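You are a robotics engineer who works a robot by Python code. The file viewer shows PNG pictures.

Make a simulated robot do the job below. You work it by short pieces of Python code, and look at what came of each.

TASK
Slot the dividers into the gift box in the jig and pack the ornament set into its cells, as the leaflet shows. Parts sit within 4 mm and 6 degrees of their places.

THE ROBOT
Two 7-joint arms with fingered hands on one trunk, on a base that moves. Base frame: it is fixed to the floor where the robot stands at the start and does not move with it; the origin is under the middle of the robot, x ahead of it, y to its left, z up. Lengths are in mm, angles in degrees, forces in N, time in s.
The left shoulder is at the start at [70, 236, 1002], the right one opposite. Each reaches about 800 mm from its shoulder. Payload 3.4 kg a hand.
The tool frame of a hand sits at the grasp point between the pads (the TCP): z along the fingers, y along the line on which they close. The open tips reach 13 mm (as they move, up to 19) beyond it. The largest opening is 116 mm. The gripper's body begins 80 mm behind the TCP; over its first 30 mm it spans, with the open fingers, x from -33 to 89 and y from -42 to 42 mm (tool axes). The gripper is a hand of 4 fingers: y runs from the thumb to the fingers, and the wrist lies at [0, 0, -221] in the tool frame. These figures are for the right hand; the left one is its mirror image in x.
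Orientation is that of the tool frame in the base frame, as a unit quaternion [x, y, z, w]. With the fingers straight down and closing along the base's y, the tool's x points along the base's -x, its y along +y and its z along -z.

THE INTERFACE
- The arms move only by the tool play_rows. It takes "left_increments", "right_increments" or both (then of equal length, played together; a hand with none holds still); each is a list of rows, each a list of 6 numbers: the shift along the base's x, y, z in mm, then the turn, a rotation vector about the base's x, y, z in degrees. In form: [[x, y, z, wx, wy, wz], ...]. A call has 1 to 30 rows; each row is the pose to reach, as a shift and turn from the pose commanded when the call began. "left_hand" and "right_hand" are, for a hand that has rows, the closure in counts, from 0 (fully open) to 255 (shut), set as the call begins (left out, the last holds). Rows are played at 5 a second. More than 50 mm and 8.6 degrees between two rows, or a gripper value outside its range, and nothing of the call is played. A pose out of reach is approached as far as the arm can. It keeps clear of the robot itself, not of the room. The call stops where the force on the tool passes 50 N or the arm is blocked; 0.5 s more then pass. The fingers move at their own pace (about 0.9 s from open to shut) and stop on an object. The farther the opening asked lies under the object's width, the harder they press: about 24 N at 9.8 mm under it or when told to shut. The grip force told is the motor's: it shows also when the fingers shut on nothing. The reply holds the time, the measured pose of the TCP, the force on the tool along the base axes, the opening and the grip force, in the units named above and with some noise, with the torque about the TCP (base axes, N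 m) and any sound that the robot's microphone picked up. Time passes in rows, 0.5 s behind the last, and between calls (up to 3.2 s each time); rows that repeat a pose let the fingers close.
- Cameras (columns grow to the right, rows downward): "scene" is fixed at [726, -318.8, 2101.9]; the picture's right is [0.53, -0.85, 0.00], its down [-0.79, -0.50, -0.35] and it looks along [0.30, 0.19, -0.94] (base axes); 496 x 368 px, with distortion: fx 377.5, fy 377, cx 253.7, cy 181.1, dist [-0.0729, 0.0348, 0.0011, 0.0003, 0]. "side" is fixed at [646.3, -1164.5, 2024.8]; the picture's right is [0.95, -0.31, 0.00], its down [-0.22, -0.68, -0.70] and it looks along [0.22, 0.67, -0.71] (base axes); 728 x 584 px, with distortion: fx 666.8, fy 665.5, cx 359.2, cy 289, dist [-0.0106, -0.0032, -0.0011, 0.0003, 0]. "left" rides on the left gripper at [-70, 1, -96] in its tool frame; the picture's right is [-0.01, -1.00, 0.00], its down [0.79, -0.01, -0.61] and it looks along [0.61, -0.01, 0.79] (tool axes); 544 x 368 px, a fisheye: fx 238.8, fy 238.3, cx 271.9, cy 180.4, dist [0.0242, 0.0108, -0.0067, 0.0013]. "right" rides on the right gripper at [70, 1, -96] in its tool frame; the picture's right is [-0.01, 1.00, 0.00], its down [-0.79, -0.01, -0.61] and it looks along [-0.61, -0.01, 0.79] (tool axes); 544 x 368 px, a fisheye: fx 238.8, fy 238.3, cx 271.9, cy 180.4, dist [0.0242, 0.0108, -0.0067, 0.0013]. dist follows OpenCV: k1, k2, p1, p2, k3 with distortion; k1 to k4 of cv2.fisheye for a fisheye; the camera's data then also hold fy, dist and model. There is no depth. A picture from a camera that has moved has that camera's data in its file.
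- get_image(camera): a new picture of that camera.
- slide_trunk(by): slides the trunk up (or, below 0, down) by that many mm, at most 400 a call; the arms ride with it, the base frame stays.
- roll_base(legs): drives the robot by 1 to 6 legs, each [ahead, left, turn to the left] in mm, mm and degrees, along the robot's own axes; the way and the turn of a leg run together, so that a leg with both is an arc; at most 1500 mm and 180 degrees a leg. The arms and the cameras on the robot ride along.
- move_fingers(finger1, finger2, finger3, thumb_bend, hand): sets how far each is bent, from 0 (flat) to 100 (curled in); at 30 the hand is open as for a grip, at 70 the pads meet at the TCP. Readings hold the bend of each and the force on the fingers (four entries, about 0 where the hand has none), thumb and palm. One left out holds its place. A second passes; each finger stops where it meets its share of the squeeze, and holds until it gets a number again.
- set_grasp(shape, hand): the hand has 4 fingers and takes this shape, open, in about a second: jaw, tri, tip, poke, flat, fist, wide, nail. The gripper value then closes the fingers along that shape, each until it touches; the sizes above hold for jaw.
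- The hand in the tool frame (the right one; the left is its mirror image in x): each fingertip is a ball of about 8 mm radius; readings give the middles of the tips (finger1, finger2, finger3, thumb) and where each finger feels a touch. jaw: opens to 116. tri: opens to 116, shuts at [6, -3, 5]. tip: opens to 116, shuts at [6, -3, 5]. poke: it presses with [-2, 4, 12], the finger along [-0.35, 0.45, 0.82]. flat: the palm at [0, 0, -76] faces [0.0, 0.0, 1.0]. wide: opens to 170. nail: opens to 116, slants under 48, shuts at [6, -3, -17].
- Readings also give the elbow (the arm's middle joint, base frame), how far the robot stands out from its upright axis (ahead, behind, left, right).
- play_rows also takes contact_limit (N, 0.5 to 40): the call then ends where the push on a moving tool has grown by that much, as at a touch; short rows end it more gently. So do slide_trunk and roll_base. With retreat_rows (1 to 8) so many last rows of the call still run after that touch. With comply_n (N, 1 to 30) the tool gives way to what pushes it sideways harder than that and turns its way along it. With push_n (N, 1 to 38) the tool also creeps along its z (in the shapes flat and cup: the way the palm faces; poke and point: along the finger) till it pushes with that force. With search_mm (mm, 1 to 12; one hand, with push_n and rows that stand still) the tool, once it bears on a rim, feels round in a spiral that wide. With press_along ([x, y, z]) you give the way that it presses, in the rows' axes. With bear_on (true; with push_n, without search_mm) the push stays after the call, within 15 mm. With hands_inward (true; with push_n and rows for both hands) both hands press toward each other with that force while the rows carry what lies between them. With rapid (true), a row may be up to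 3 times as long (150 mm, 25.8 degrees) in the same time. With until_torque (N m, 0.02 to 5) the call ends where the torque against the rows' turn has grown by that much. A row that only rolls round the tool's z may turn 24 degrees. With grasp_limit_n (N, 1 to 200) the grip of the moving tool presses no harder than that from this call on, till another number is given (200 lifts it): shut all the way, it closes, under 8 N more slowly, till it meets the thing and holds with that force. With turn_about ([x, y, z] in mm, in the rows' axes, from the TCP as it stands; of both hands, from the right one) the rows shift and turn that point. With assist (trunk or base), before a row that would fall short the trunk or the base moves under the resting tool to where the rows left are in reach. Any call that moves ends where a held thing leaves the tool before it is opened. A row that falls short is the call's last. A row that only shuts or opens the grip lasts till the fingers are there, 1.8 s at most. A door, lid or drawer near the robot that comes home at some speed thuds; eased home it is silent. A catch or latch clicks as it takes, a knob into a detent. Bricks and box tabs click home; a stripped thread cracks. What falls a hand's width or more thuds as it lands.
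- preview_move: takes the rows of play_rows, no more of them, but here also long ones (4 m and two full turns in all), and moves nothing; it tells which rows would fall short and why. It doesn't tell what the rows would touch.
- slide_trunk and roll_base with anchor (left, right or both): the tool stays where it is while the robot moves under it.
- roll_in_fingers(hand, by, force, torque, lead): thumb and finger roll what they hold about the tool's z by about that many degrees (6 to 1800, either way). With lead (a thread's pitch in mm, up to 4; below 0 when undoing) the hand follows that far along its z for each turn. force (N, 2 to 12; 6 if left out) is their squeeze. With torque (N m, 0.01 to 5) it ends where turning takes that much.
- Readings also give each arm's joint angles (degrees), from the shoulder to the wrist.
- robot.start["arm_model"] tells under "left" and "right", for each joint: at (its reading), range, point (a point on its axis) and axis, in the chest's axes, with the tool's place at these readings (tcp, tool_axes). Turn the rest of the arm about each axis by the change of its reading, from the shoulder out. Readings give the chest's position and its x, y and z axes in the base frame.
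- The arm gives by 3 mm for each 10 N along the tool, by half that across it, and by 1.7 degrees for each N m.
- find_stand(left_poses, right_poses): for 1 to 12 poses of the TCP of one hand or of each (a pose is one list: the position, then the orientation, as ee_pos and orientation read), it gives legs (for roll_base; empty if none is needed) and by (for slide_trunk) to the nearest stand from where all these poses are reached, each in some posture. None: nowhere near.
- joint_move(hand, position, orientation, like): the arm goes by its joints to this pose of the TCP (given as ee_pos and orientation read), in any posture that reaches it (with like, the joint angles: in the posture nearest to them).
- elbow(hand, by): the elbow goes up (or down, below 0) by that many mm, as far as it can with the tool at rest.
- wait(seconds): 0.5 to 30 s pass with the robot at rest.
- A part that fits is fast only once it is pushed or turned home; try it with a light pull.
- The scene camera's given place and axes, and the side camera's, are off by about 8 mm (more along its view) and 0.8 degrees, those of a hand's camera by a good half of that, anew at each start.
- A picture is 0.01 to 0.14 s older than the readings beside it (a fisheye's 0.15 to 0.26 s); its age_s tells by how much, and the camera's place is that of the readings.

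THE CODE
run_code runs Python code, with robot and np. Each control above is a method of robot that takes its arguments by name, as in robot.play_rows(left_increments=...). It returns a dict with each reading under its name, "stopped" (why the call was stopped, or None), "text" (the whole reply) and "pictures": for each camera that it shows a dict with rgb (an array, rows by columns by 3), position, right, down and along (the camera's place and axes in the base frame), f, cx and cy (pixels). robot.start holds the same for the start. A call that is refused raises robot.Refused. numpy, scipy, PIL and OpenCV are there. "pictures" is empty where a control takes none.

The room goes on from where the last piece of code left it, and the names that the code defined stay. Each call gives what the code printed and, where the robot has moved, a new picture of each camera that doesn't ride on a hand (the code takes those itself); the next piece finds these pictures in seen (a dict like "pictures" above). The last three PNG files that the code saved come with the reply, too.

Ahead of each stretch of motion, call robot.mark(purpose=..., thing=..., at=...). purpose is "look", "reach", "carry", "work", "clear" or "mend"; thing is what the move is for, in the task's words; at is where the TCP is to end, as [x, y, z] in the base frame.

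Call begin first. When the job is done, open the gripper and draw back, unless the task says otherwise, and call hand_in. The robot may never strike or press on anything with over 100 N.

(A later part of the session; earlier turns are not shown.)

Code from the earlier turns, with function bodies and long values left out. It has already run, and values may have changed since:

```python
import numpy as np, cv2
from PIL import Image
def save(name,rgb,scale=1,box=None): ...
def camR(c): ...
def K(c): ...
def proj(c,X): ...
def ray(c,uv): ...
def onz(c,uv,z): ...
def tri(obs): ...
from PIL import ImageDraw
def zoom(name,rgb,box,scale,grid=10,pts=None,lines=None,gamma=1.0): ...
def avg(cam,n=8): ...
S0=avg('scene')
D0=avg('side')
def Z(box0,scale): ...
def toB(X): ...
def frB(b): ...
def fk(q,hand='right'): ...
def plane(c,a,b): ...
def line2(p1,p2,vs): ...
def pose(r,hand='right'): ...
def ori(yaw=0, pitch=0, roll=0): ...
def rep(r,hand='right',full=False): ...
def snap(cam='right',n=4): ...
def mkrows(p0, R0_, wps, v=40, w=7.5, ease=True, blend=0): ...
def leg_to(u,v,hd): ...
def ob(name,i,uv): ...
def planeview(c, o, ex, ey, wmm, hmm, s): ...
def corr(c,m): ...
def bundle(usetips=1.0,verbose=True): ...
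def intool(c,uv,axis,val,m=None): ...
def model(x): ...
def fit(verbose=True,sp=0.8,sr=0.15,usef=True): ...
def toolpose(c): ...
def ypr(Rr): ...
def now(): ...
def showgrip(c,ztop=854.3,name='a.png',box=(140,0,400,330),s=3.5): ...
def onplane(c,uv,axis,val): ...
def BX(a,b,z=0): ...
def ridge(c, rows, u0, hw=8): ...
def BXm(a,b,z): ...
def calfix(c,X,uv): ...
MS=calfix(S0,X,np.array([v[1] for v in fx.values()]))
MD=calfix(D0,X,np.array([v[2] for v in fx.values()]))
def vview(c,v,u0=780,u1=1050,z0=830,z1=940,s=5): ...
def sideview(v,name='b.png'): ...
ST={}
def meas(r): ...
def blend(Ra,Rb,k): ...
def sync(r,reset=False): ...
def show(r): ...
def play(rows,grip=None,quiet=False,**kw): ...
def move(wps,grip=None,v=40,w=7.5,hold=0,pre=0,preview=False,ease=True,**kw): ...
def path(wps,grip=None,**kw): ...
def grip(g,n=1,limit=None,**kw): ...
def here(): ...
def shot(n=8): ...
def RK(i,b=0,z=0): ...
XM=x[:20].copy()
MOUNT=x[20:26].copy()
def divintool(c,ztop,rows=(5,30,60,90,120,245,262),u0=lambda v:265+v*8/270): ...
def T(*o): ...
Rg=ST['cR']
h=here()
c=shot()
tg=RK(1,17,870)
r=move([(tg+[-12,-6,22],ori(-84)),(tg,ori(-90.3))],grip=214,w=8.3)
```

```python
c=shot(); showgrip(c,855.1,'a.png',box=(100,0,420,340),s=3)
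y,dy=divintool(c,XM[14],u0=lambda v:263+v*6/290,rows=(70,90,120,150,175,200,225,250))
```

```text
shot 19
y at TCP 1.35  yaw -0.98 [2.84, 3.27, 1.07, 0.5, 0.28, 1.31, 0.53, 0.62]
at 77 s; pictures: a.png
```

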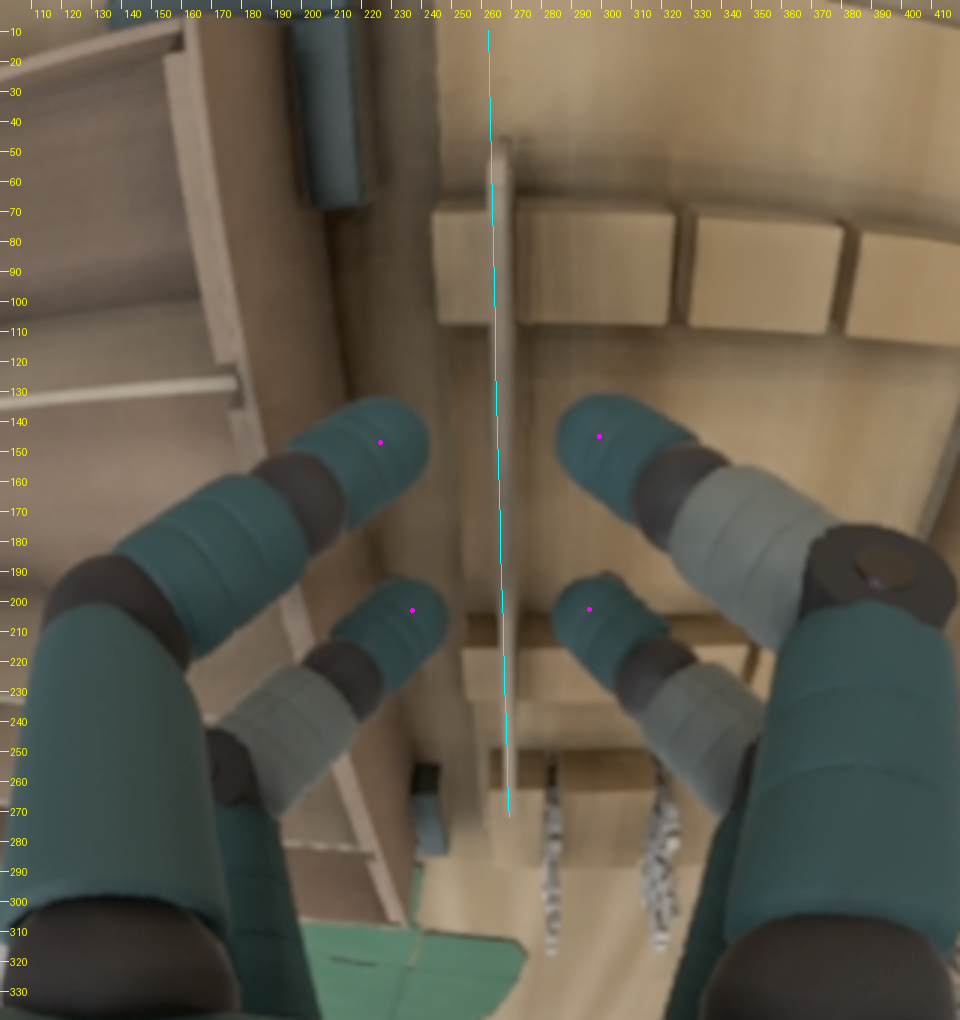

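```python
h=toB(ST['p'])+[1.0,-0.5,0]; Rk=ori(-90.4)
r=path([([h[0],h[1],z],Rk) for z in (864,858,852,848.5)],contact_limit=4)
if r['stopped'] is None:
    r=grip(255,2,limit=24); print(r['right_touch'])
    c=shot(); zoom('a.png',c['rgb'],(200,20,340,310),4,gamma=0.7)
    if r['right_gripper_force']>15 and min(np.array(r['right_finger forces'])[[0,1,2,4]])>8:
        robot.mark(purpose='carry',thing='cross divider',at=frB([946.5,65,846]).tolist())
        h=here()
        r=move([(h+[0,0,25],None),([h[0]-2,h[1],914],None),([946.8,h[1]-28.5,909],ori(-90.3))],v=30)
```

```text
t 78.4 stop None | est [1072.2   94.9  848.3] [-90.2, -0.11, -0.11] meas [1072.    95.1  848.2] F [-0.3  0.7 -0.6] M [-0.01, -0.02, 0.0] gap 20.2 grip 0.0 ff [0.0, 0.1, 0.0, 0.1, 0.0, 0.0]
   tips [[18.9, 16.6, 4.6], [-18.0, 16.8, 4.4], [-18.2, -16.8, 4.5], [18.7, -18.4, 3.8]] q [98.8, 36.3, -115.0, 86.4, 98.7, -71.0, 46.4] chest 1142.4 base [550.8 288.6] -0.8
t 79.8 stop None | est [1072.3   94.9  848. ] [-90.18, -0.12, -0.12] meas [1072.2   95.1  847.8] F [ 0.6 -0.5  0. ] M [-0.02, -0.03, 0.04] gap 1.2 grip 24.3 ff [21.4, 20.8, 20.4, 0.0, 21.8, 0.0]
   tips [[18.8, 6.3, 4.1], [-18.6, 5.1, 3.5], [-19.4, -7.4, 3.3], [19.3, -5.6, 4.0]] q [98.7, 36.3, -115.0, 86.4, 98.6, -71.0, 46.4] chest 1142.3 base [550.8 288.6] -0.8
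[[18.8, 0.9, 3.8], [-18.7, 0.6, 4.5], [-19.0, -1.6, 3.5], [19.0, -2.4, 3.1]]
shot 20
t 82.2 stop None | est [946.   66.6 909.6] [-90.54, 0.03, -0.07] meas [945.6  66.7 909.9] F [ 0.9  0.6 -0.5] M [-0.02, 0.0, -0.02] gap 1.3 grip 23.7 ff [22.3, 21.4, 21.3, 0.0, 22.5, 0.1]
   tips [[18.8, 6.3, 4.1], [-18.6, 5.1, 3.5], [-19.4, -7.4, 3.3], [19.3, -5.6, 4.0]] q [112.2, 59.8, -116.2, 123.2, 95.4, -78.4, 60.1] chest 1142.1 base [550.8 288.6] -0.8
at 82 s; pictures: scene, side, a.png
```

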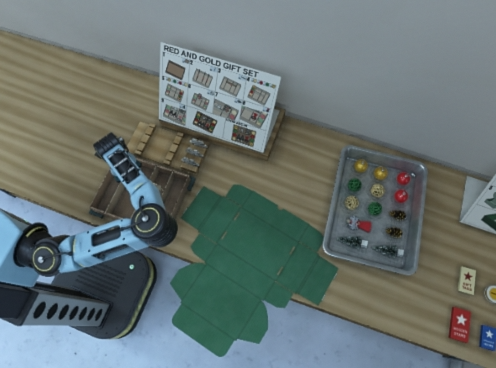

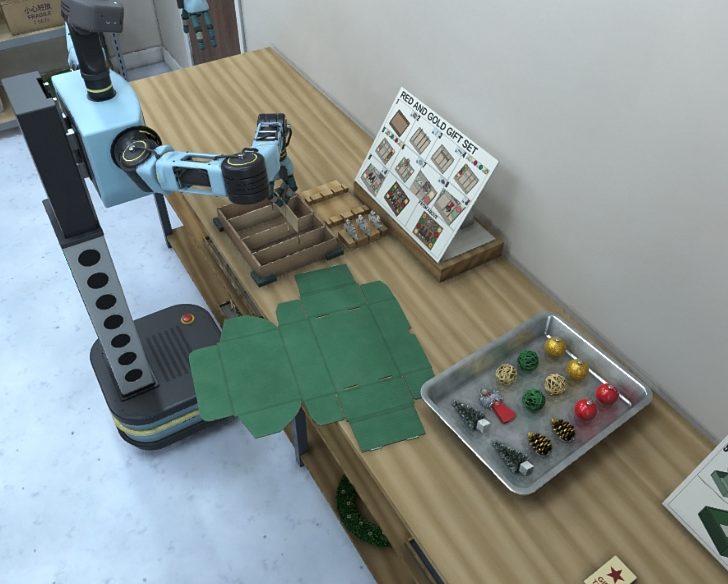

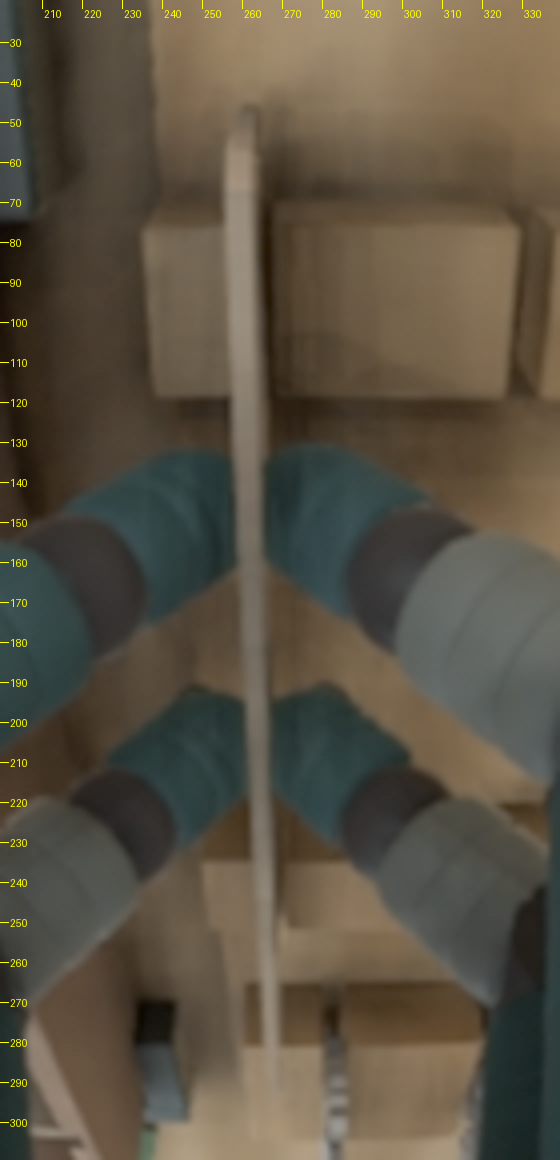

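```python
c=shot(); cc=corr(c,MOUNT)
zoom('a.png',c['rgb'],(225,20,305,130),9,gamma=0.7)
zoom('c.png',c['rgb'],(225,190,305,310),9,gamma=0.7)
Dc=corr(avg('side',6),MD); zoom('b.png',Dc['rgb'],(250,170,340,260),11,gamma=0.8)
```

```text
shot 21
at 82 s; pictures: a.png, c.png, b.png
```

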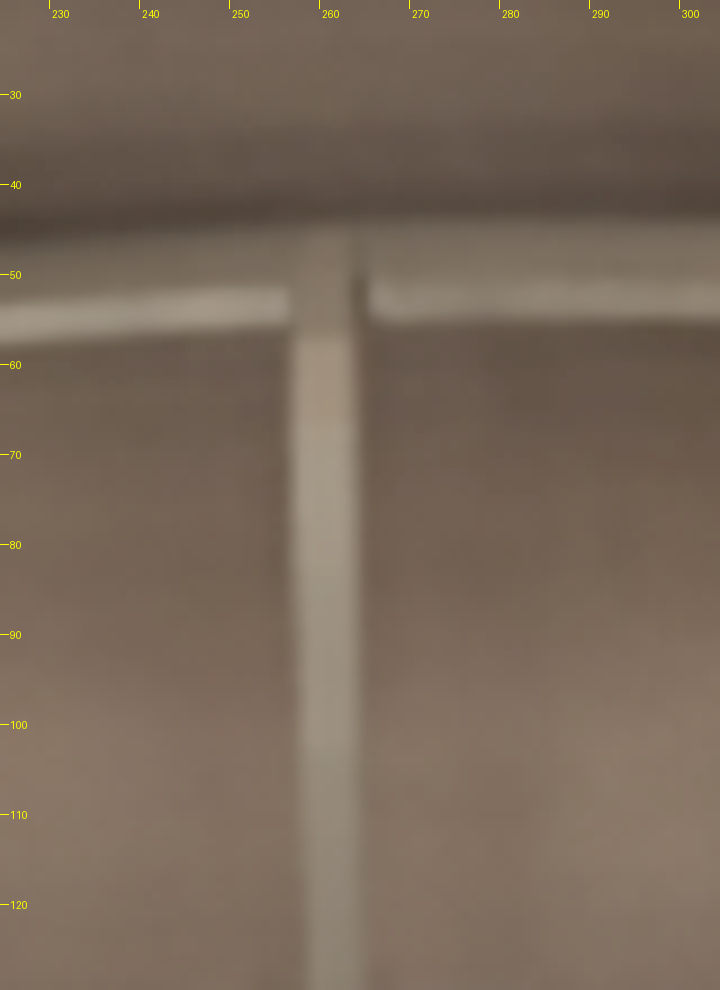

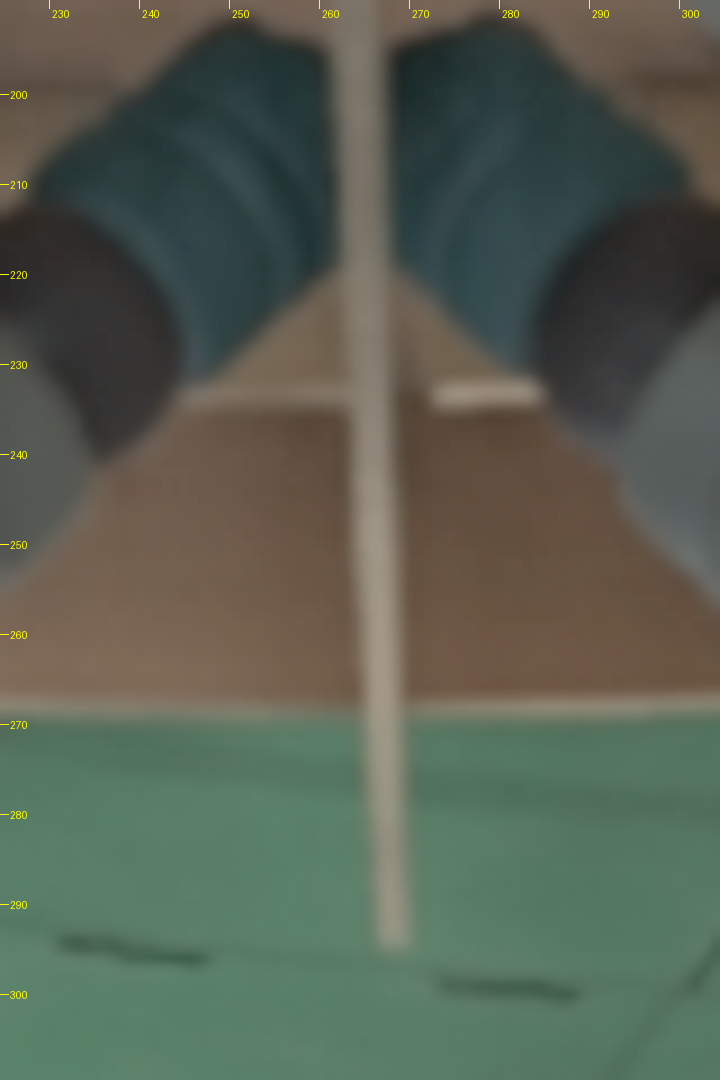

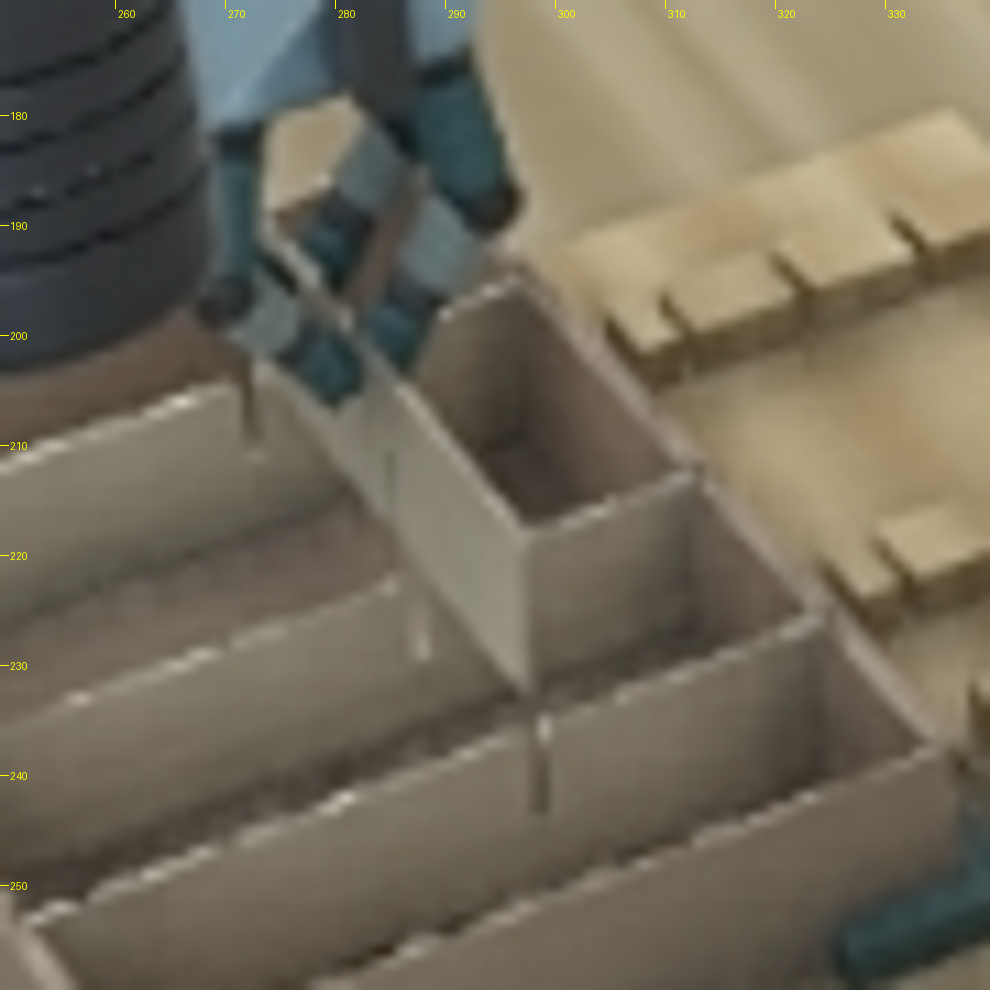

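```python
zr=c['p'][2]-853.3
print('left slot',intool(c,[[261.2,53.2]],2,zr),'mouth width',np.diff(intool(c,[[256.7,53.2],[265.7,53.2]],2,zr)[:,1]))
print('right slot edge',intool(c,[[272.7,233.2]],2,zr))
print('end: chamfer low/top',intool(c,[[260.3,57]],2,-3),intool(c,[[260.3,66.5]],2,-6))
print('end bottom',intool(c,[[261.3,46]],2,40),intool(c,[[261.3,46]],2,44))
print('far top',intool(c,[[268.3,295]],2,-6),intool(c,[[268.3,295]],2,-4))
y,dy=divintool(c,c['p'][2]+6,u0=lambda v:260+v*8/290,rows=(75,90,120,175,245,258,280,288))
g=c['rgb'].astype(float)
for v in (42,45,47,49,53,60,70,90): print(v,np.round(g[v,252:272].mean(1)).astype(int).tolist())
```

```text
left slot [55.4 -2.8 56.3] mouth width [5.5]
right slot edge [-106.9    3.1   56.3]
end: chamfer low/top [61.2 -0.5 -3. ] [58.1 -0.4 -6. ]
end bottom [61.4 -1.9 40. ] [61.1 -2.1 44. ]
far top [-115.2   -0.7   -6. ] [-119.4   -0.8   -4. ]
y at TCP -0.54  yaw -0.12 [-0.36, -0.39, -0.57, -0.55, -0.67, -0.58, -0.79, -0.7]
42 [43, 42, 42, 42, 43, 44, 44, 45, 45, 46, 46, 45, 45, 46, 46, 46, 45, 45, 45, 45]
45 [53, 54, 55, 56, 57, 58, 59, 62, 64, 65, 65, 64, 62, 63, 64, 63, 64, 64, 65, 66]
47 [69, 69, 70, 69, 69, 71, 72, 76, 78, 78, 78, 74, 68, 68, 72, 73, 73, 74, 73, 74]
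49 [74, 74, 74, 74, 74, 76, 78, 80, 81, 80, 80, 76, 69, 69, 76, 77, 76, 76, 76, 77]
53 [114, 112, 111, 112, 107, 89, 85, 87, 87, 87, 86, 79, 61, 64, 91, 103, 102, 99, 98, 99]
60 [59, 58, 57, 57, 63, 83, 107, 112, 112, 112, 111, 101, 79, 60, 55, 55, 55, 56, 57, 57]
70 [64, 63, 63, 61, 67, 90, 116, 121, 120, 120, 120, 110, 88, 66, 60, 60, 61, 62, 63, 63]
90 [71, 71, 70, 69, 70, 78, 95, 110, 112, 112, 112, 108, 94, 76, 70, 70, 71, 72, 73, 73]
at 82 s; pictures: none, as the robot has not moved
```

```python
h=here()+[-1.1,-1.6,0]; y0,p0_,r0_=ypr(ST['cR']); print(h,y0,p0_,r0_)
Rg=ori(y0+1.2,p0_+1.9,r0_)
r=path([([h[0],h[1],z],Rg) for z in (905,901,898,896,894,892,889,886,883,880,877)],contact_limit=2.5)
```

```text
[945.3  64.8 909.3] -90.4 0.01 -0.03
t 85.0 stop None | est [946.1  65.2 876.3] [-89.12, 1.99, -0.01] meas [946.4  65.4 876. ] F [ 1.2 -0.3 -0.8] M [-0.03, -0.01, -0.02] gap 1.3 grip 23.9 ff [22.6, 21.8, 21.6, 0.1, 22.5, 0.0]
   tips [[18.7, 5.0, 4.4], [-18.6, 5.1, 3.5], [-19.4, -7.4, 3.3], [19.3, -5.6, 4.0]] q [109.0, 59.9, -119.8, 124.1, 88.6, -72.8, 60.5] chest 1144.2 base [550.8 288.6] -0.8
at 85 s; pictures: scene, side
```

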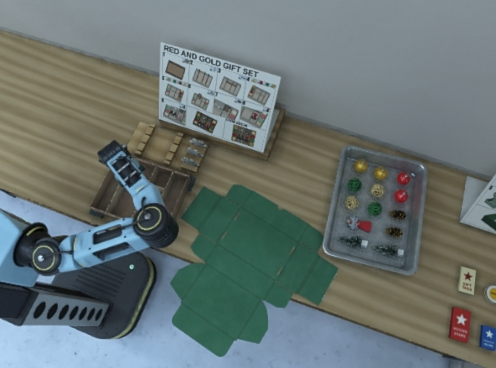

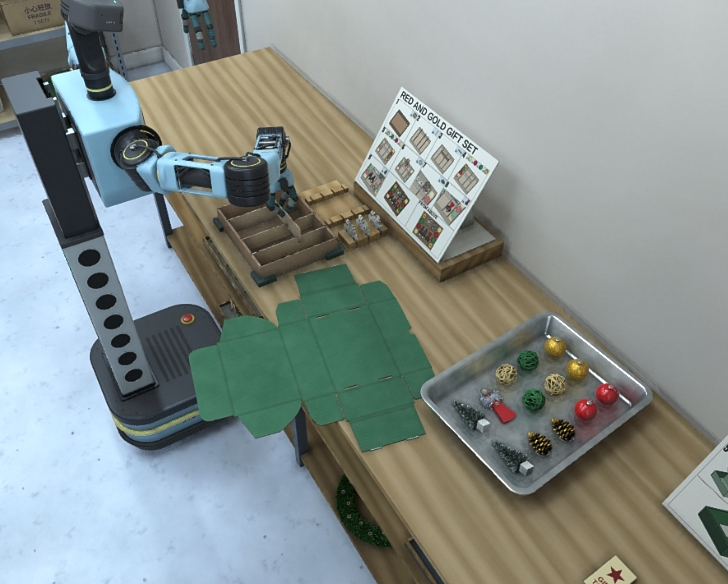

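```python
c=shot(); cc=corr(c,MOUNT)
zoom('a.png',c['rgb'],(235,30,295,100),12,gamma=0.7)
zoom('c.png',c['rgb'],(235,215,305,305),10,gamma=0.7)
Dc=corr(avg('side',6),MD); zoom('b.png',Dc['rgb'],(250,170,340,260),11,gamma=0.8)
```

```text
shot 22
at 85 s; pictures: a.png, c.png, b.png
```

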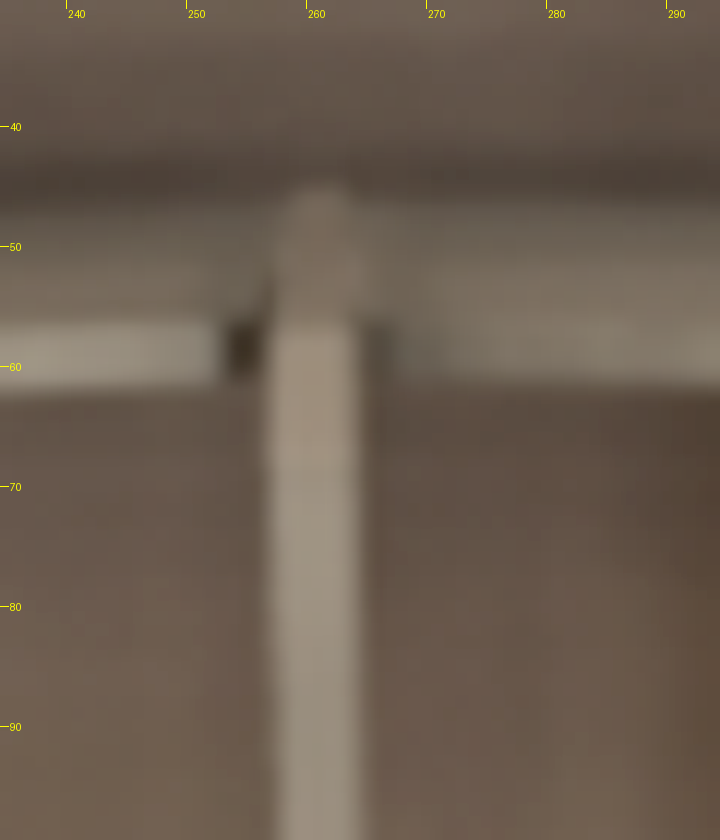

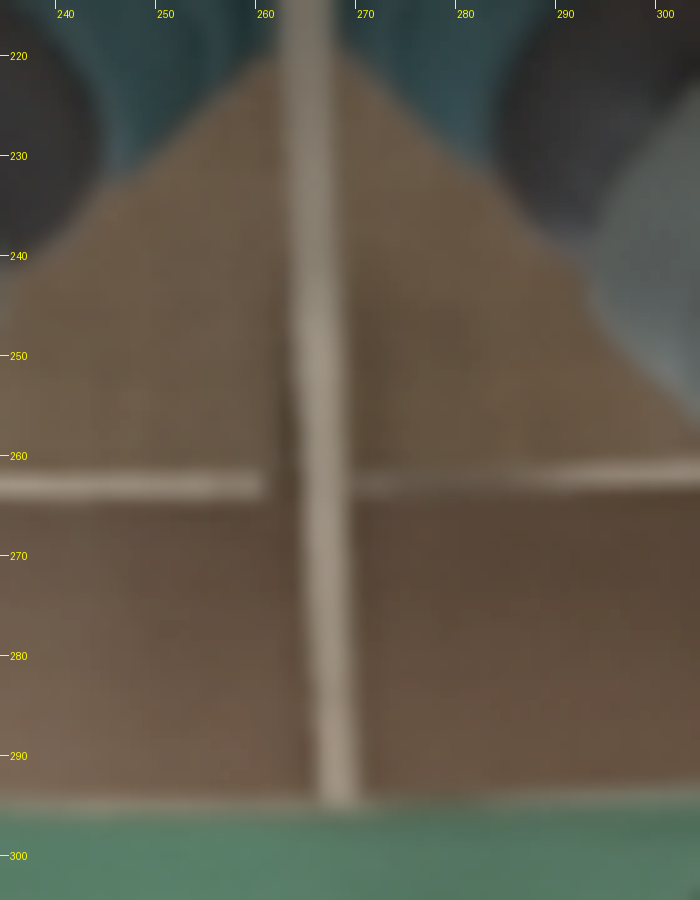

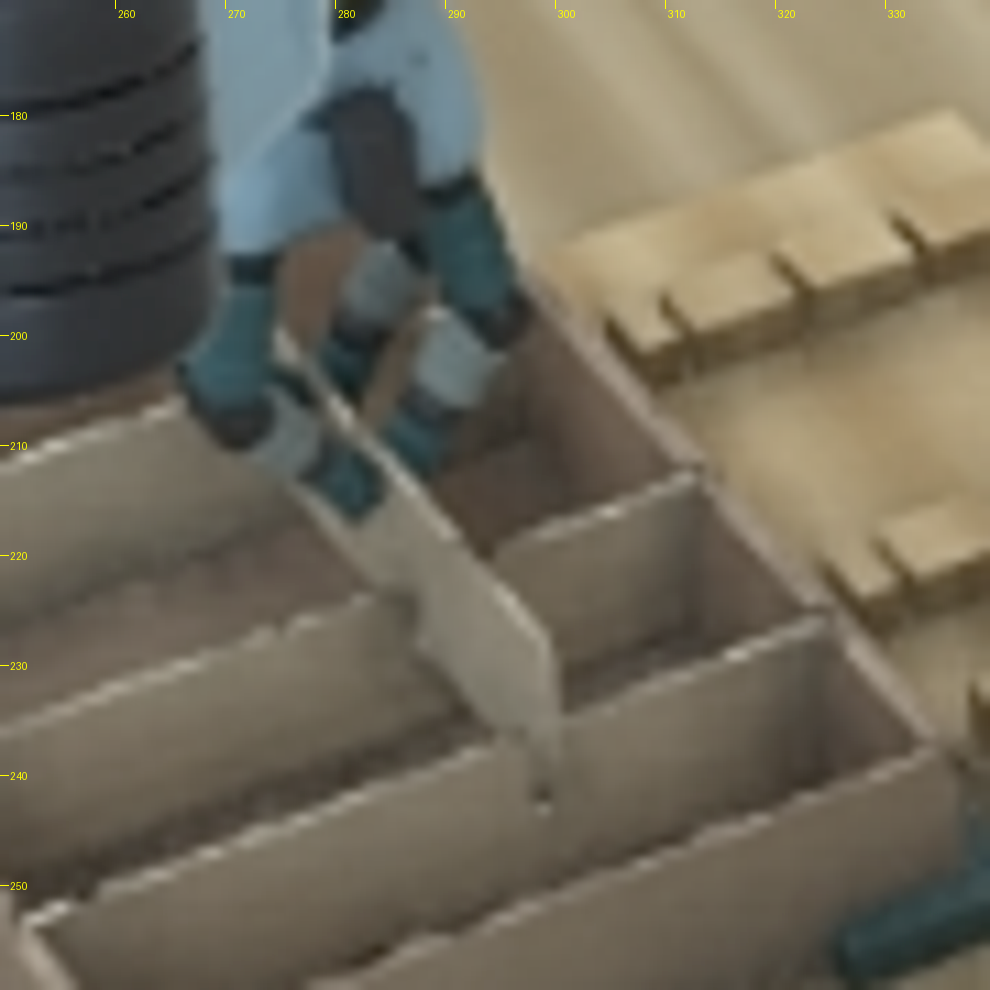

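```python
h=here()+[-0.6,0,0]; y0,p0_,r0_=ypr(ST['cR'])
Rg=ori(y0-0.45,p0_,r0_)
r=path([([h[0],h[1],z],Rg) for z in (875,873.8,872.6,871.4,870.2,869,867.5,866,864,861,858,855,852)],contact_limit=3.5)
if r['stopped'] is None:
    h=here()
    r=path([([h[0],h[1],z],Rg) for z in (850,848.5,847,845.5,844,842.5,842.5)],contact_limit=6)
Dc=corr(avg('side',6),MD); zoom('b.png',Dc['rgb'],(250,170,340,260),11,gamma=0.8)
```

```text
t 88.1 stop None | est [945.3  64.9 853.1] [-89.61, 1.97, -0.05] meas [945.5  64.8 853.7] F [-0.   0.7  0.1] M [0.02, -0.0, -0.02] gap 1.4 grip 24.2 ff [22.7, 21.9, 22.1, 0.0, 22.6, 0.0]
   tips [[18.7, 5.0, 4.4], [-18.6, 5.1, 3.5], [-19.4, -7.4, 3.3], [19.3, -5.6, 4.0]] q [106.0, 59.1, -120.9, 123.3, 85.5, -70.3, 61.8] chest 1144.1 base [550.8 288.6] -0.8
t 90.2 stop stopped in row 7 (right hand): the force on the tool changed by as much as was asked; the commanded pose now lies on the row's line, as far along as the tool got | est [946.1  64.8 845.9] [-89.57, 2.04, -0.19] meas [946.1  64.8 845.9] F [-0.1  0.   1.9] M [-0.04, 0.02, -0.03] gap 1.4 grip 24.3 ff [22.8, 22.5, 23.1, 0.0, 22.6, 0.0]
   tips [[18.7, 5.0, 4.4], [-18.6, 5.1, 3.5], [-19.4, -7.4, 3.3], [19.3, -5.6, 4.0]] q [104.9, 58.7, -121.2, 122.9, 84.4, -69.6, 62.2] chest 1144.1 base [550.8 288.6] -0.8
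   >> stopped in row 7 (right hand): the force on the tool changed by as much as was asked; the commanded pose now lies on the row's line, as far along as the tool got
at 90 s; pictures: scene, side, b.png
```

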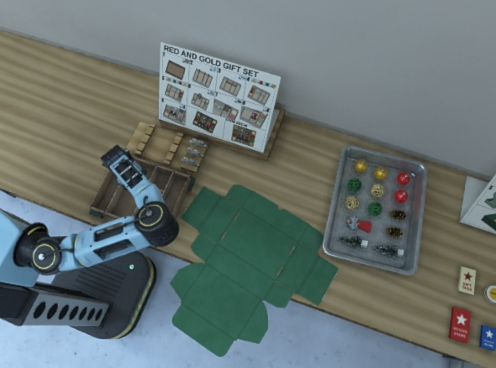

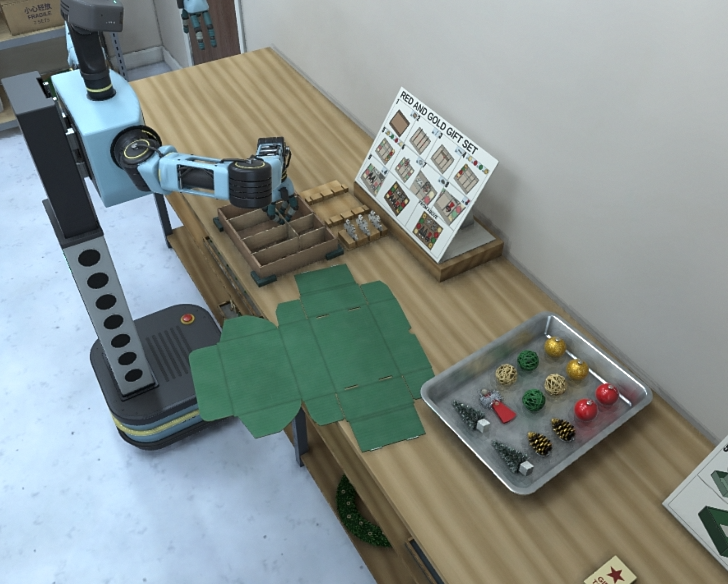

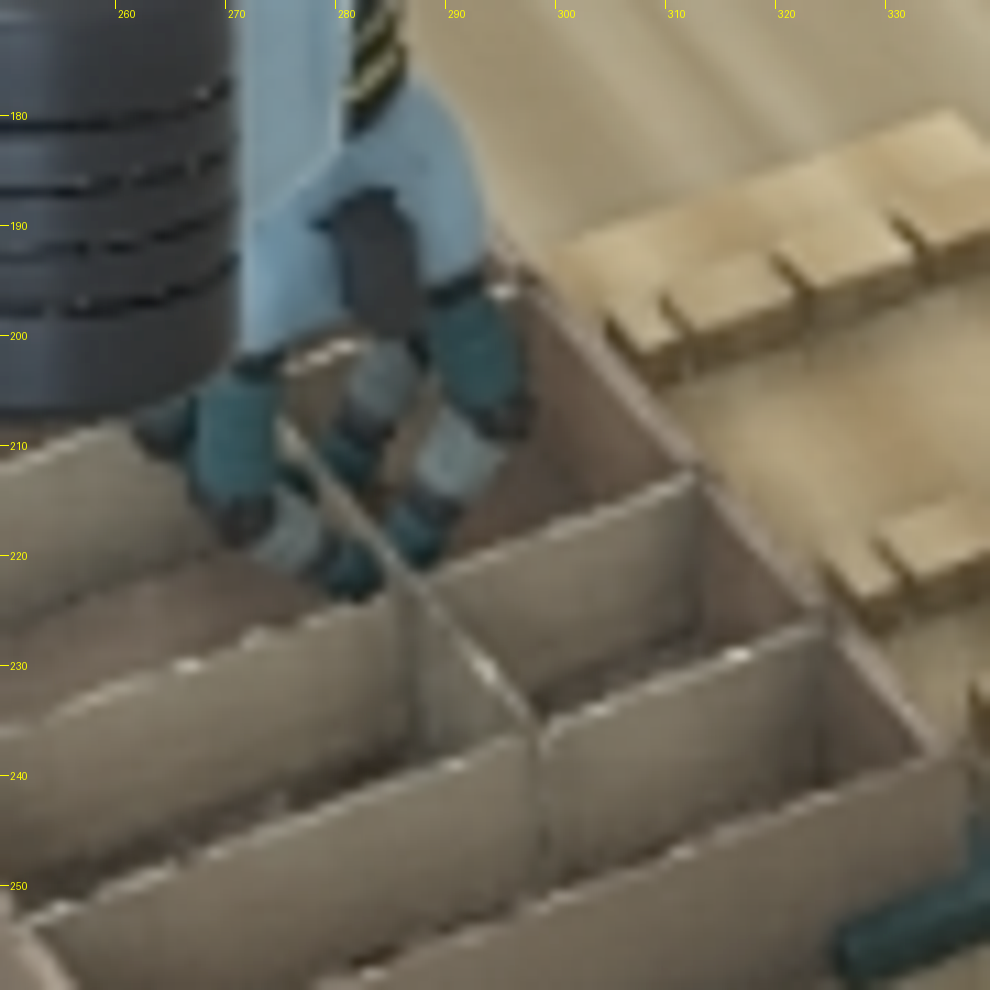

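```python
robot.mark(purpose='clear',thing='cross divider',at=frB([935,40,940]).tolist())
h=here()
r=move([(h+[0,0,14],None),(h+[0,0,40],ori(-88))],grip=200,pre=2,v=28,ease=False)
Sc=corr(S0,MS); Dc=corr(D0,MD)
d=Z((0,180),2.5)
print('legs',toB(onz(Dc,[d(745,716),d(758,714),d(424,170)],0)))
print('card',toB(onz(Dc,[d(473,440),d(485,428),d(500,590),d(515,602),d(640,645),d(563,348),d(905,678)],805)))
print('table edge',toB(onz(Dc,[d(430,0),d(660,340),d(880,660),d(1130,990)],804)))
s=Z((315,140),8); d=Z((410,300),4)
pairs={'gold1':(s(368,207),d(582,188)),'gold2':(s(526,265),d(670,278)),'red1':(s(708,308),d(789,376)),'red2':(s(690,448),d(703,438)),
'green1':(s(317,360),d(473,241)),'green2':(s(480,551),d(495,400)),'straw1':(s(502,405),d(583,337)),'straw2':(s(296,502),d(386,298)),
'cone1':(s(665,602),d(618,520)),'cone2':(s(635,740),d(523,575)),'cube1':(s(397,826),d(295,490)),'cube2':(s(687,895),d(468,662)),
'tip1':(s(175,790),d(175,405)),'tip2':(s(450,858),d(330,565)),'head':(s(265,648),d(297,367)),'skirtA':(s(450,655),d(424,460)),'skirtB':(s(435,740),d(378,490)),
'rimFL':(s(268,55),d(563,60)),'rimFR':(s(870,205),d(958,380)),'rimNR':(s(790,1060),d(460,770)),'rimNL':(s(75,890),d(52,365))}
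TR={}
for k,(a,b) in pairs.items():
    X,e=tri([(Sc,a),(Dc,b)]); TR[k]=toB(X); print(k,toB(X),e)
D1=corr(avg('side',6),MD); zoom('a.png',D1['rgb'],(60,200,340,480),4,grid=20)
```

```text
t 92.6 stop None | est [945.5  64.5 885.6] [-88.13, 0.05, -0.05] meas [945.3  64.5 885.5] F [-0.2 -0.4  0.6] M [0.0, 0.0, 0.01] gap 26.4 grip 0.0 ff [0.0, 0.1, 0.0, 0.0, 0.1, 0.0]
   tips [[18.6, 20.1, 4.3], [-19.6, 20.3, 3.4], [-19.2, -20.1, 3.7], [18.4, -20.7, 3.6]] q [108.5, 59.7, -117.2, 123.0, 91.6, -75.7, 58.2] chest 1144.1 base [550.8 288.6] -0.8
legs [[ 810.6 -190.5    0. ]
 [ 827.1 -196.9   -0. ]
 [ 830.2 1109.5    0. ]]
card [[ 546.8 -242.6  805. ]
 [ 561.9 -234.5  805. ]
 [ 505.1 -413.9  805. ]
 [ 511.5 -432.2  805. ]
 [ 585.3 -526.9  805. ]
 [ 666.2 -176.9  805. ]
 [ 760.3 -669.6  805. ]]
table edge [[ 759.5  452.7  804. ]
 [ 753.4 -215.4  804. ]
 [ 751.7 -643.5  804. ]
 [ 764.4 -974.2  804. ]]
gold1 [1285.3 -678.6  829.2] [array([ 0.1, -0.2]), array([-0.4,  0.1])]
gold2 [1280.9 -754.7  829.7] [array([ 0.2, -0.2]), array([-0.4,  0.2])]
red1 [1287.6 -839.2  830.2] [array([ 0.2, -0.2]), array([-0.4,  0.2])]
red2 [1217.3 -844.4  829.9] [array([ 0.2, -0.2]), array([-0.4,  0.2])]
green1 [1204.7 -674.5  826.7] [array([ 0.2, -0.3]), array([-0.6,  0.2])]
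green2 [1140.2 -765.4  825.9] [array([ 0.2, -0.3]), array([-0.6,  0.2])]
straw1 [1210.5 -759.3  827.8] [array([ 0.2, -0.3]), array([-0.5,  0.2])]
straw2 [1134.2 -681.3  828.1] [array([ 0.1, -0.2]), array([-0.4,  0.1])]
cone1 [1150.  -852.9  814.1] [array([ 0.4, -0.5]), array([-1.1,  0.4])]
cone2 [1082.8 -852.5  815.3] [array([ 0.4, -0.6]), array([-1.1,  0.4])]
cube1 [1005.3 -757.4  832.7] [array([ 0.3, -0.4]), array([-0.8,  0.3])]
cube2 [1016.1 -882.5  831.7] [array([ 0.2, -0.3]), array([-0.5,  0.2])]
tip1 [ 997.7 -666.8  806. ] [array([ 0.4, -0.5]), array([-1. ,  0.3])]
tip2 [1008.7 -789.5  800.9] [array([ 0.3, -0.4]), array([-0.8,  0.3])]
head [1068.4 -686.5  815.3] [array([ 0.1, -0.2]), array([-0.3,  0.1])]
skirtA [1094.6 -766.9  806.1] [array([-0.,  0.]), array([ 0.1, -0.1])]
skirtB [1056.  -769.7  808.9] [array([ 0.4, -0.5]), array([-1. ,  0.4])]
rimFL [1328.2 -612.   856.3] [array([-0.3,  0.4]), array([ 0.7, -0.4])]
rimFR [1352.7 -895.8  847.6] [array([-0.1,  0.1]), array([ 0.3, -0.1])]
rimNR [ 958.5 -931.7  853.6] [array([ 0.7, -1. ]), array([-2. ,  0.7])]
rimNL [ 932.2 -633.1  848.6] [array([ 0.8, -1. ]), array([-1.9,  0.6])]
at 93 s; pictures: scene, side, a.png
```

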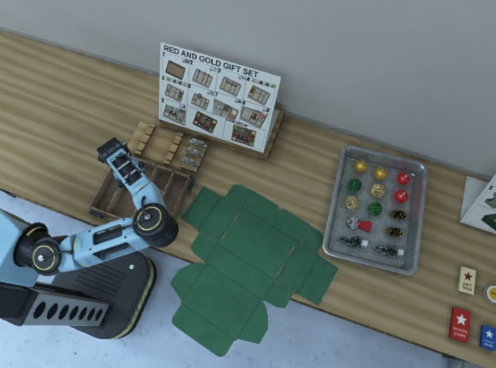

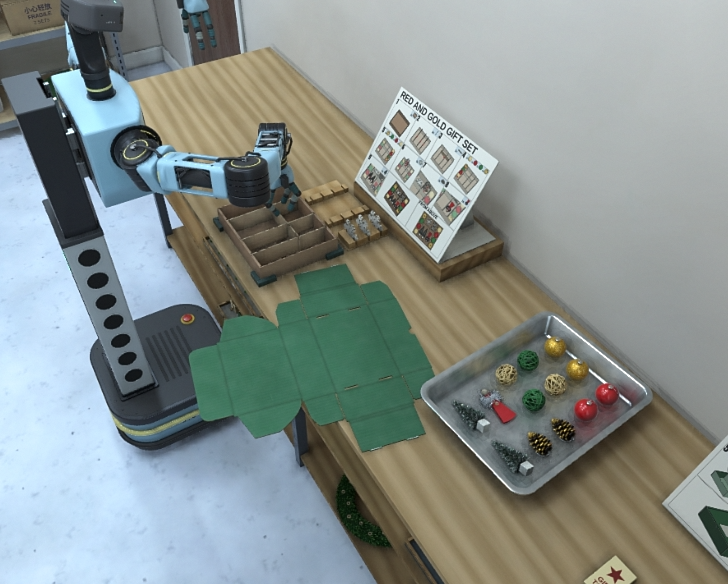

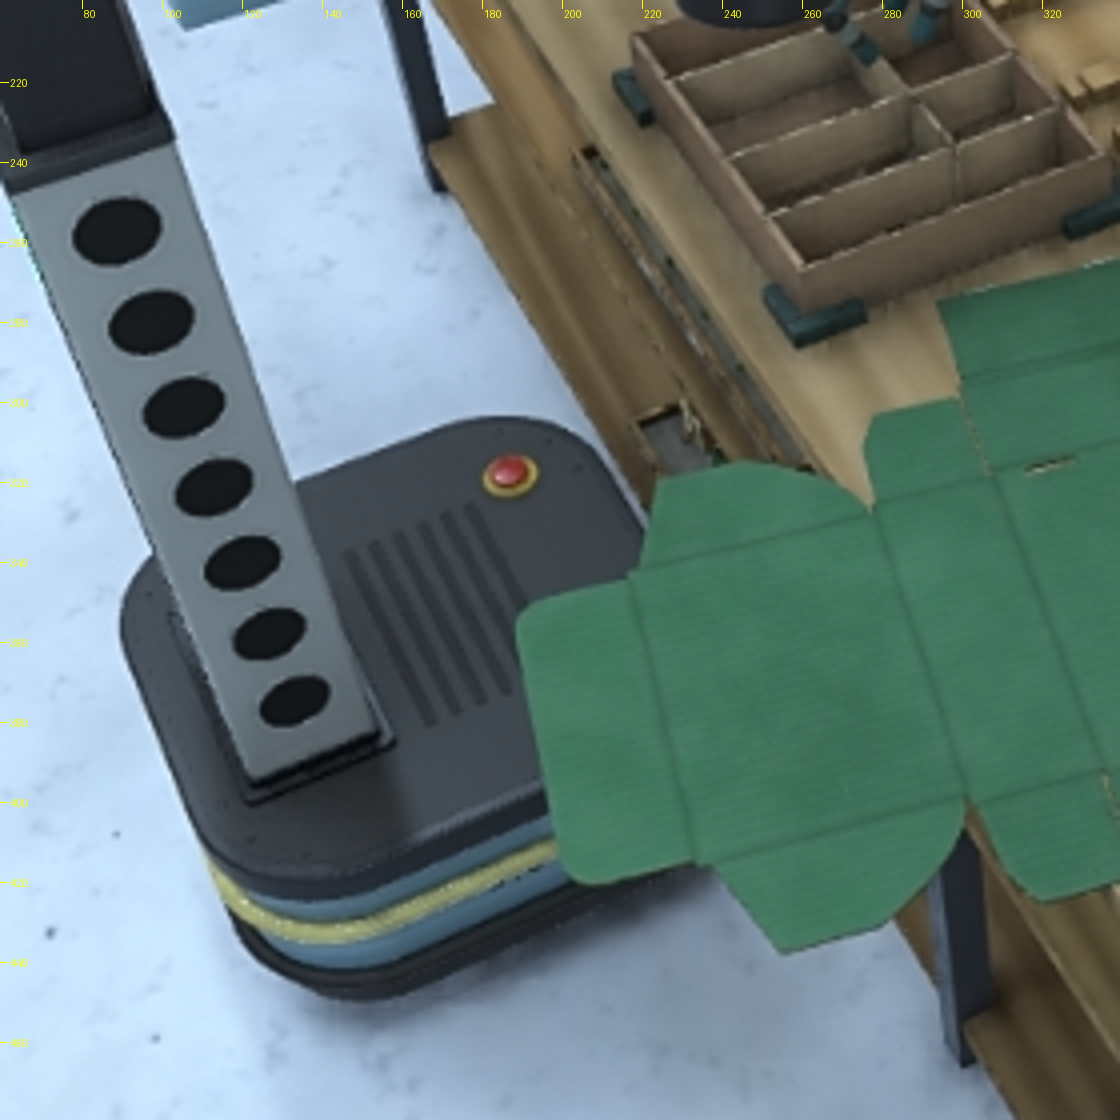

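```python
z4=Z((60,200),4)
print('column foot',toB(onz(D1,[z4(378,735),z4(255,783),z4(395,743)],250)))
print('column front edge',onplane(D1,[z4(378,733),z4(280,440),z4(176,142),z4(168,112)],1,186))
print('estop',toB(onz(D1,z4(510,475),246)),'base front',toB(onz(D1,[z4(640,520),z4(610,470)],240)))
S1=corr(avg('scene',6),MS); zoom('a.png',S1['rgb'],(0,170,280,368),4.5,grid=20,pts=proj(S1,frB([[550.8-87,288.6-104,805],[550.8-87,288.6-104,250],[505,-414,805]])))
```

```text
column foot [[492.2 187.  250. ]
 [390.5 191.4 250. ]
 [501.4 172.  250. ]]
column front edge [[492.6 186.  253.6]
 [493.9 186.  603.2]
 [492.2 186.  887.7]
 [493.5 186.  912.5]]
estop [692.7 411.6 246. ] base front [[773.2 306.2 240. ]
 [773.9 376.8 240. ]]
at 93 s; pictures: a.png
```

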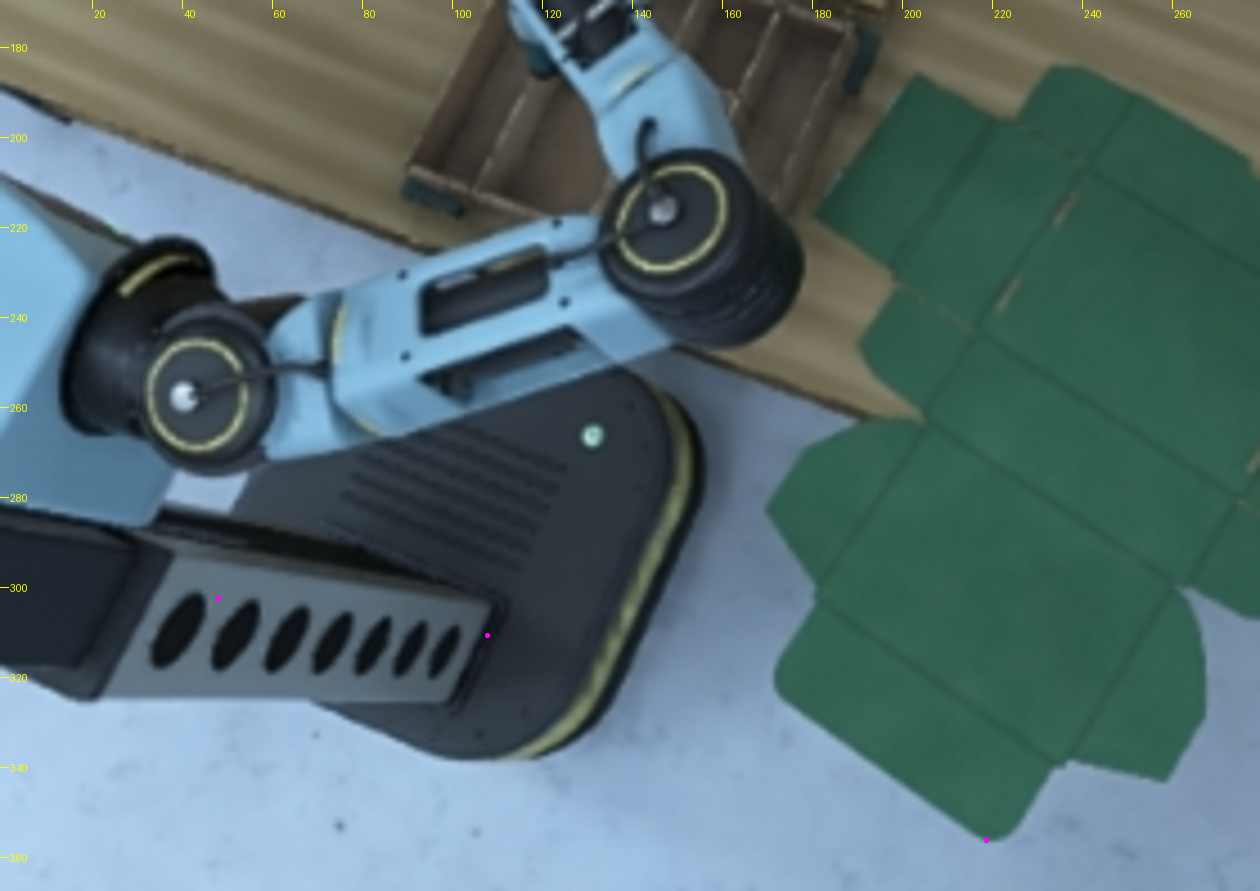

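```python
def drive(u,v,hd=45,**kw):
    r=robot.roll_base(legs=[leg_to(u,v,hd)],**kw); sync(r,True); show(r); return r
robot.mark(purpose='reach',thing='straw ball in the tray',at=frB([1210,-759,845]).tolist())
r=move([([950,55,945],ori(-46))],grip=0,w=8.3)
print(leg_to(400,-60,45))
r=drive(400,-60,45)
```

```text
t 94.4 stop None | est [950.9  54.6 944.1] [-45.9, -0.04, 0.12] meas [951.3  54.5 943.8] F [ 0.4  0.5 -0.2] M [0.01, 0.03, -0.01] gap 115.8 grip 0.0 ff [0.0, 0.1, 0.0, 0.0, 0.0, 0.0]
   tips [[18.5, 65.7, 5.3], [-19.2, 66.1, 4.6], [-19.3, -66.0, 4.8], [18.9, -65.9, 5.0]] q [113.2, 62.3, -111.4, 121.8, 98.7, -83.7, 12.1] chest 1144.5 base [550.8 288.6] -0.8
[-278.20914464982036, -273.52138237268395, 45.800000000000004]
t 97.3 stop None | est [839.5  61.5 944.6] [-0.08, -0.13, 0.15] meas [839.5  61.5 944.6] F [0.2 0.5 0. ] M [-0.03, -0.0, -0.02] gap 115.8 grip 0.1 ff [0.0, 0.0, 0.0, 0.1, 0.1, 0.1]
   tips [[18.5, 65.7, 5.3], [-19.2, 66.1, 4.6], [-19.3, -66.0, 4.8], [18.9, -65.9, 5.0]] q [113.2, 62.3, -111.3, 121.9, 98.7, -83.8, 12.2] chest 1144.2 base [395.  -60.5] 44.9
at 97 s; pictures: scene, side
```

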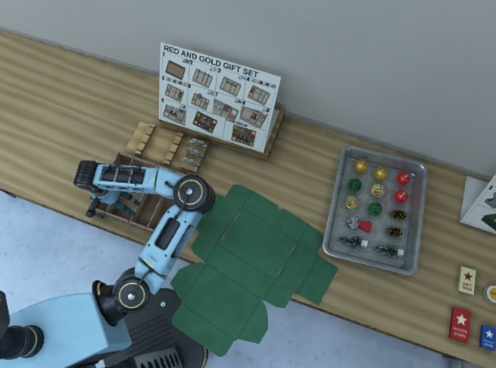

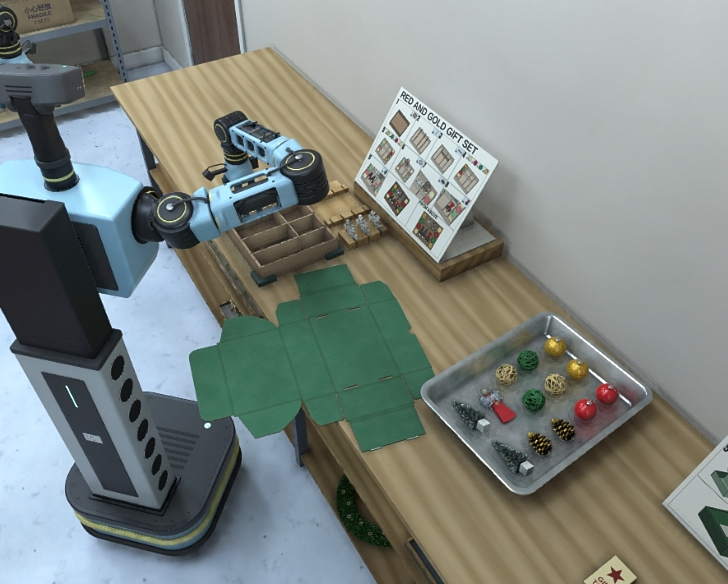

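```python
c=shot(12); cc=corr(c,MOUNT)
def topview(c,z,name,u0=780,u1=1060,v0=-130,v1=210,s=4,marks=None,gamma=0.7,lines=None):
    im=planeview(c,[u1,v1,z],[0,-1,0],[-1,0,0],v1-v0,u1-u0,s)
    im=Image.fromarray(im).point(lambda v:255*(v/255)**gamma); dr=ImageDraw.Draw(im)
    T=lambda u,v:((v1-v)*s,(u1-u)*s)
    st=20 if s<7 else 10
    for u in range(int(np.ceil(u0/st))*st,int(u1),st): dr.line([T(u,v1),T(u,v1-8/s)],fill=(255,255,0)); dr.text((10,(u1-u)*s-5),str(u),fill=(255,255,0))
    for v in range(int(np.ceil(v0/st))*st,int(v1),st): dr.line([T(u1,v),T(u1-8/s,v)],fill=(255,255,0)); dr.text(((v1-v)*s-8,9),str(v),fill=(255,255,0))
    for m in (marks if marks is not None else []):
        x,y=T(m[0],m[1]); rr=(m[2]*s if len(m)>2 else 2); dr.ellipse([x-rr,y-rr,x+rr,y+rr],outline=(255,0,255))
    for L in (lines or []): dr.line([T(q[0],q[1]) for q in L],fill=(0,255,255))
    im.save(name)
M=model(XM)
save('a.png',c['rgb'],2.5)
topview(cc,855.5,'b.png',marks=[M[k][:2] for k in M if k[0] in 'NFc' and k[-1] in 'bi'])
```

```text
shot 23
at 97 s; pictures: a.png, b.png
```

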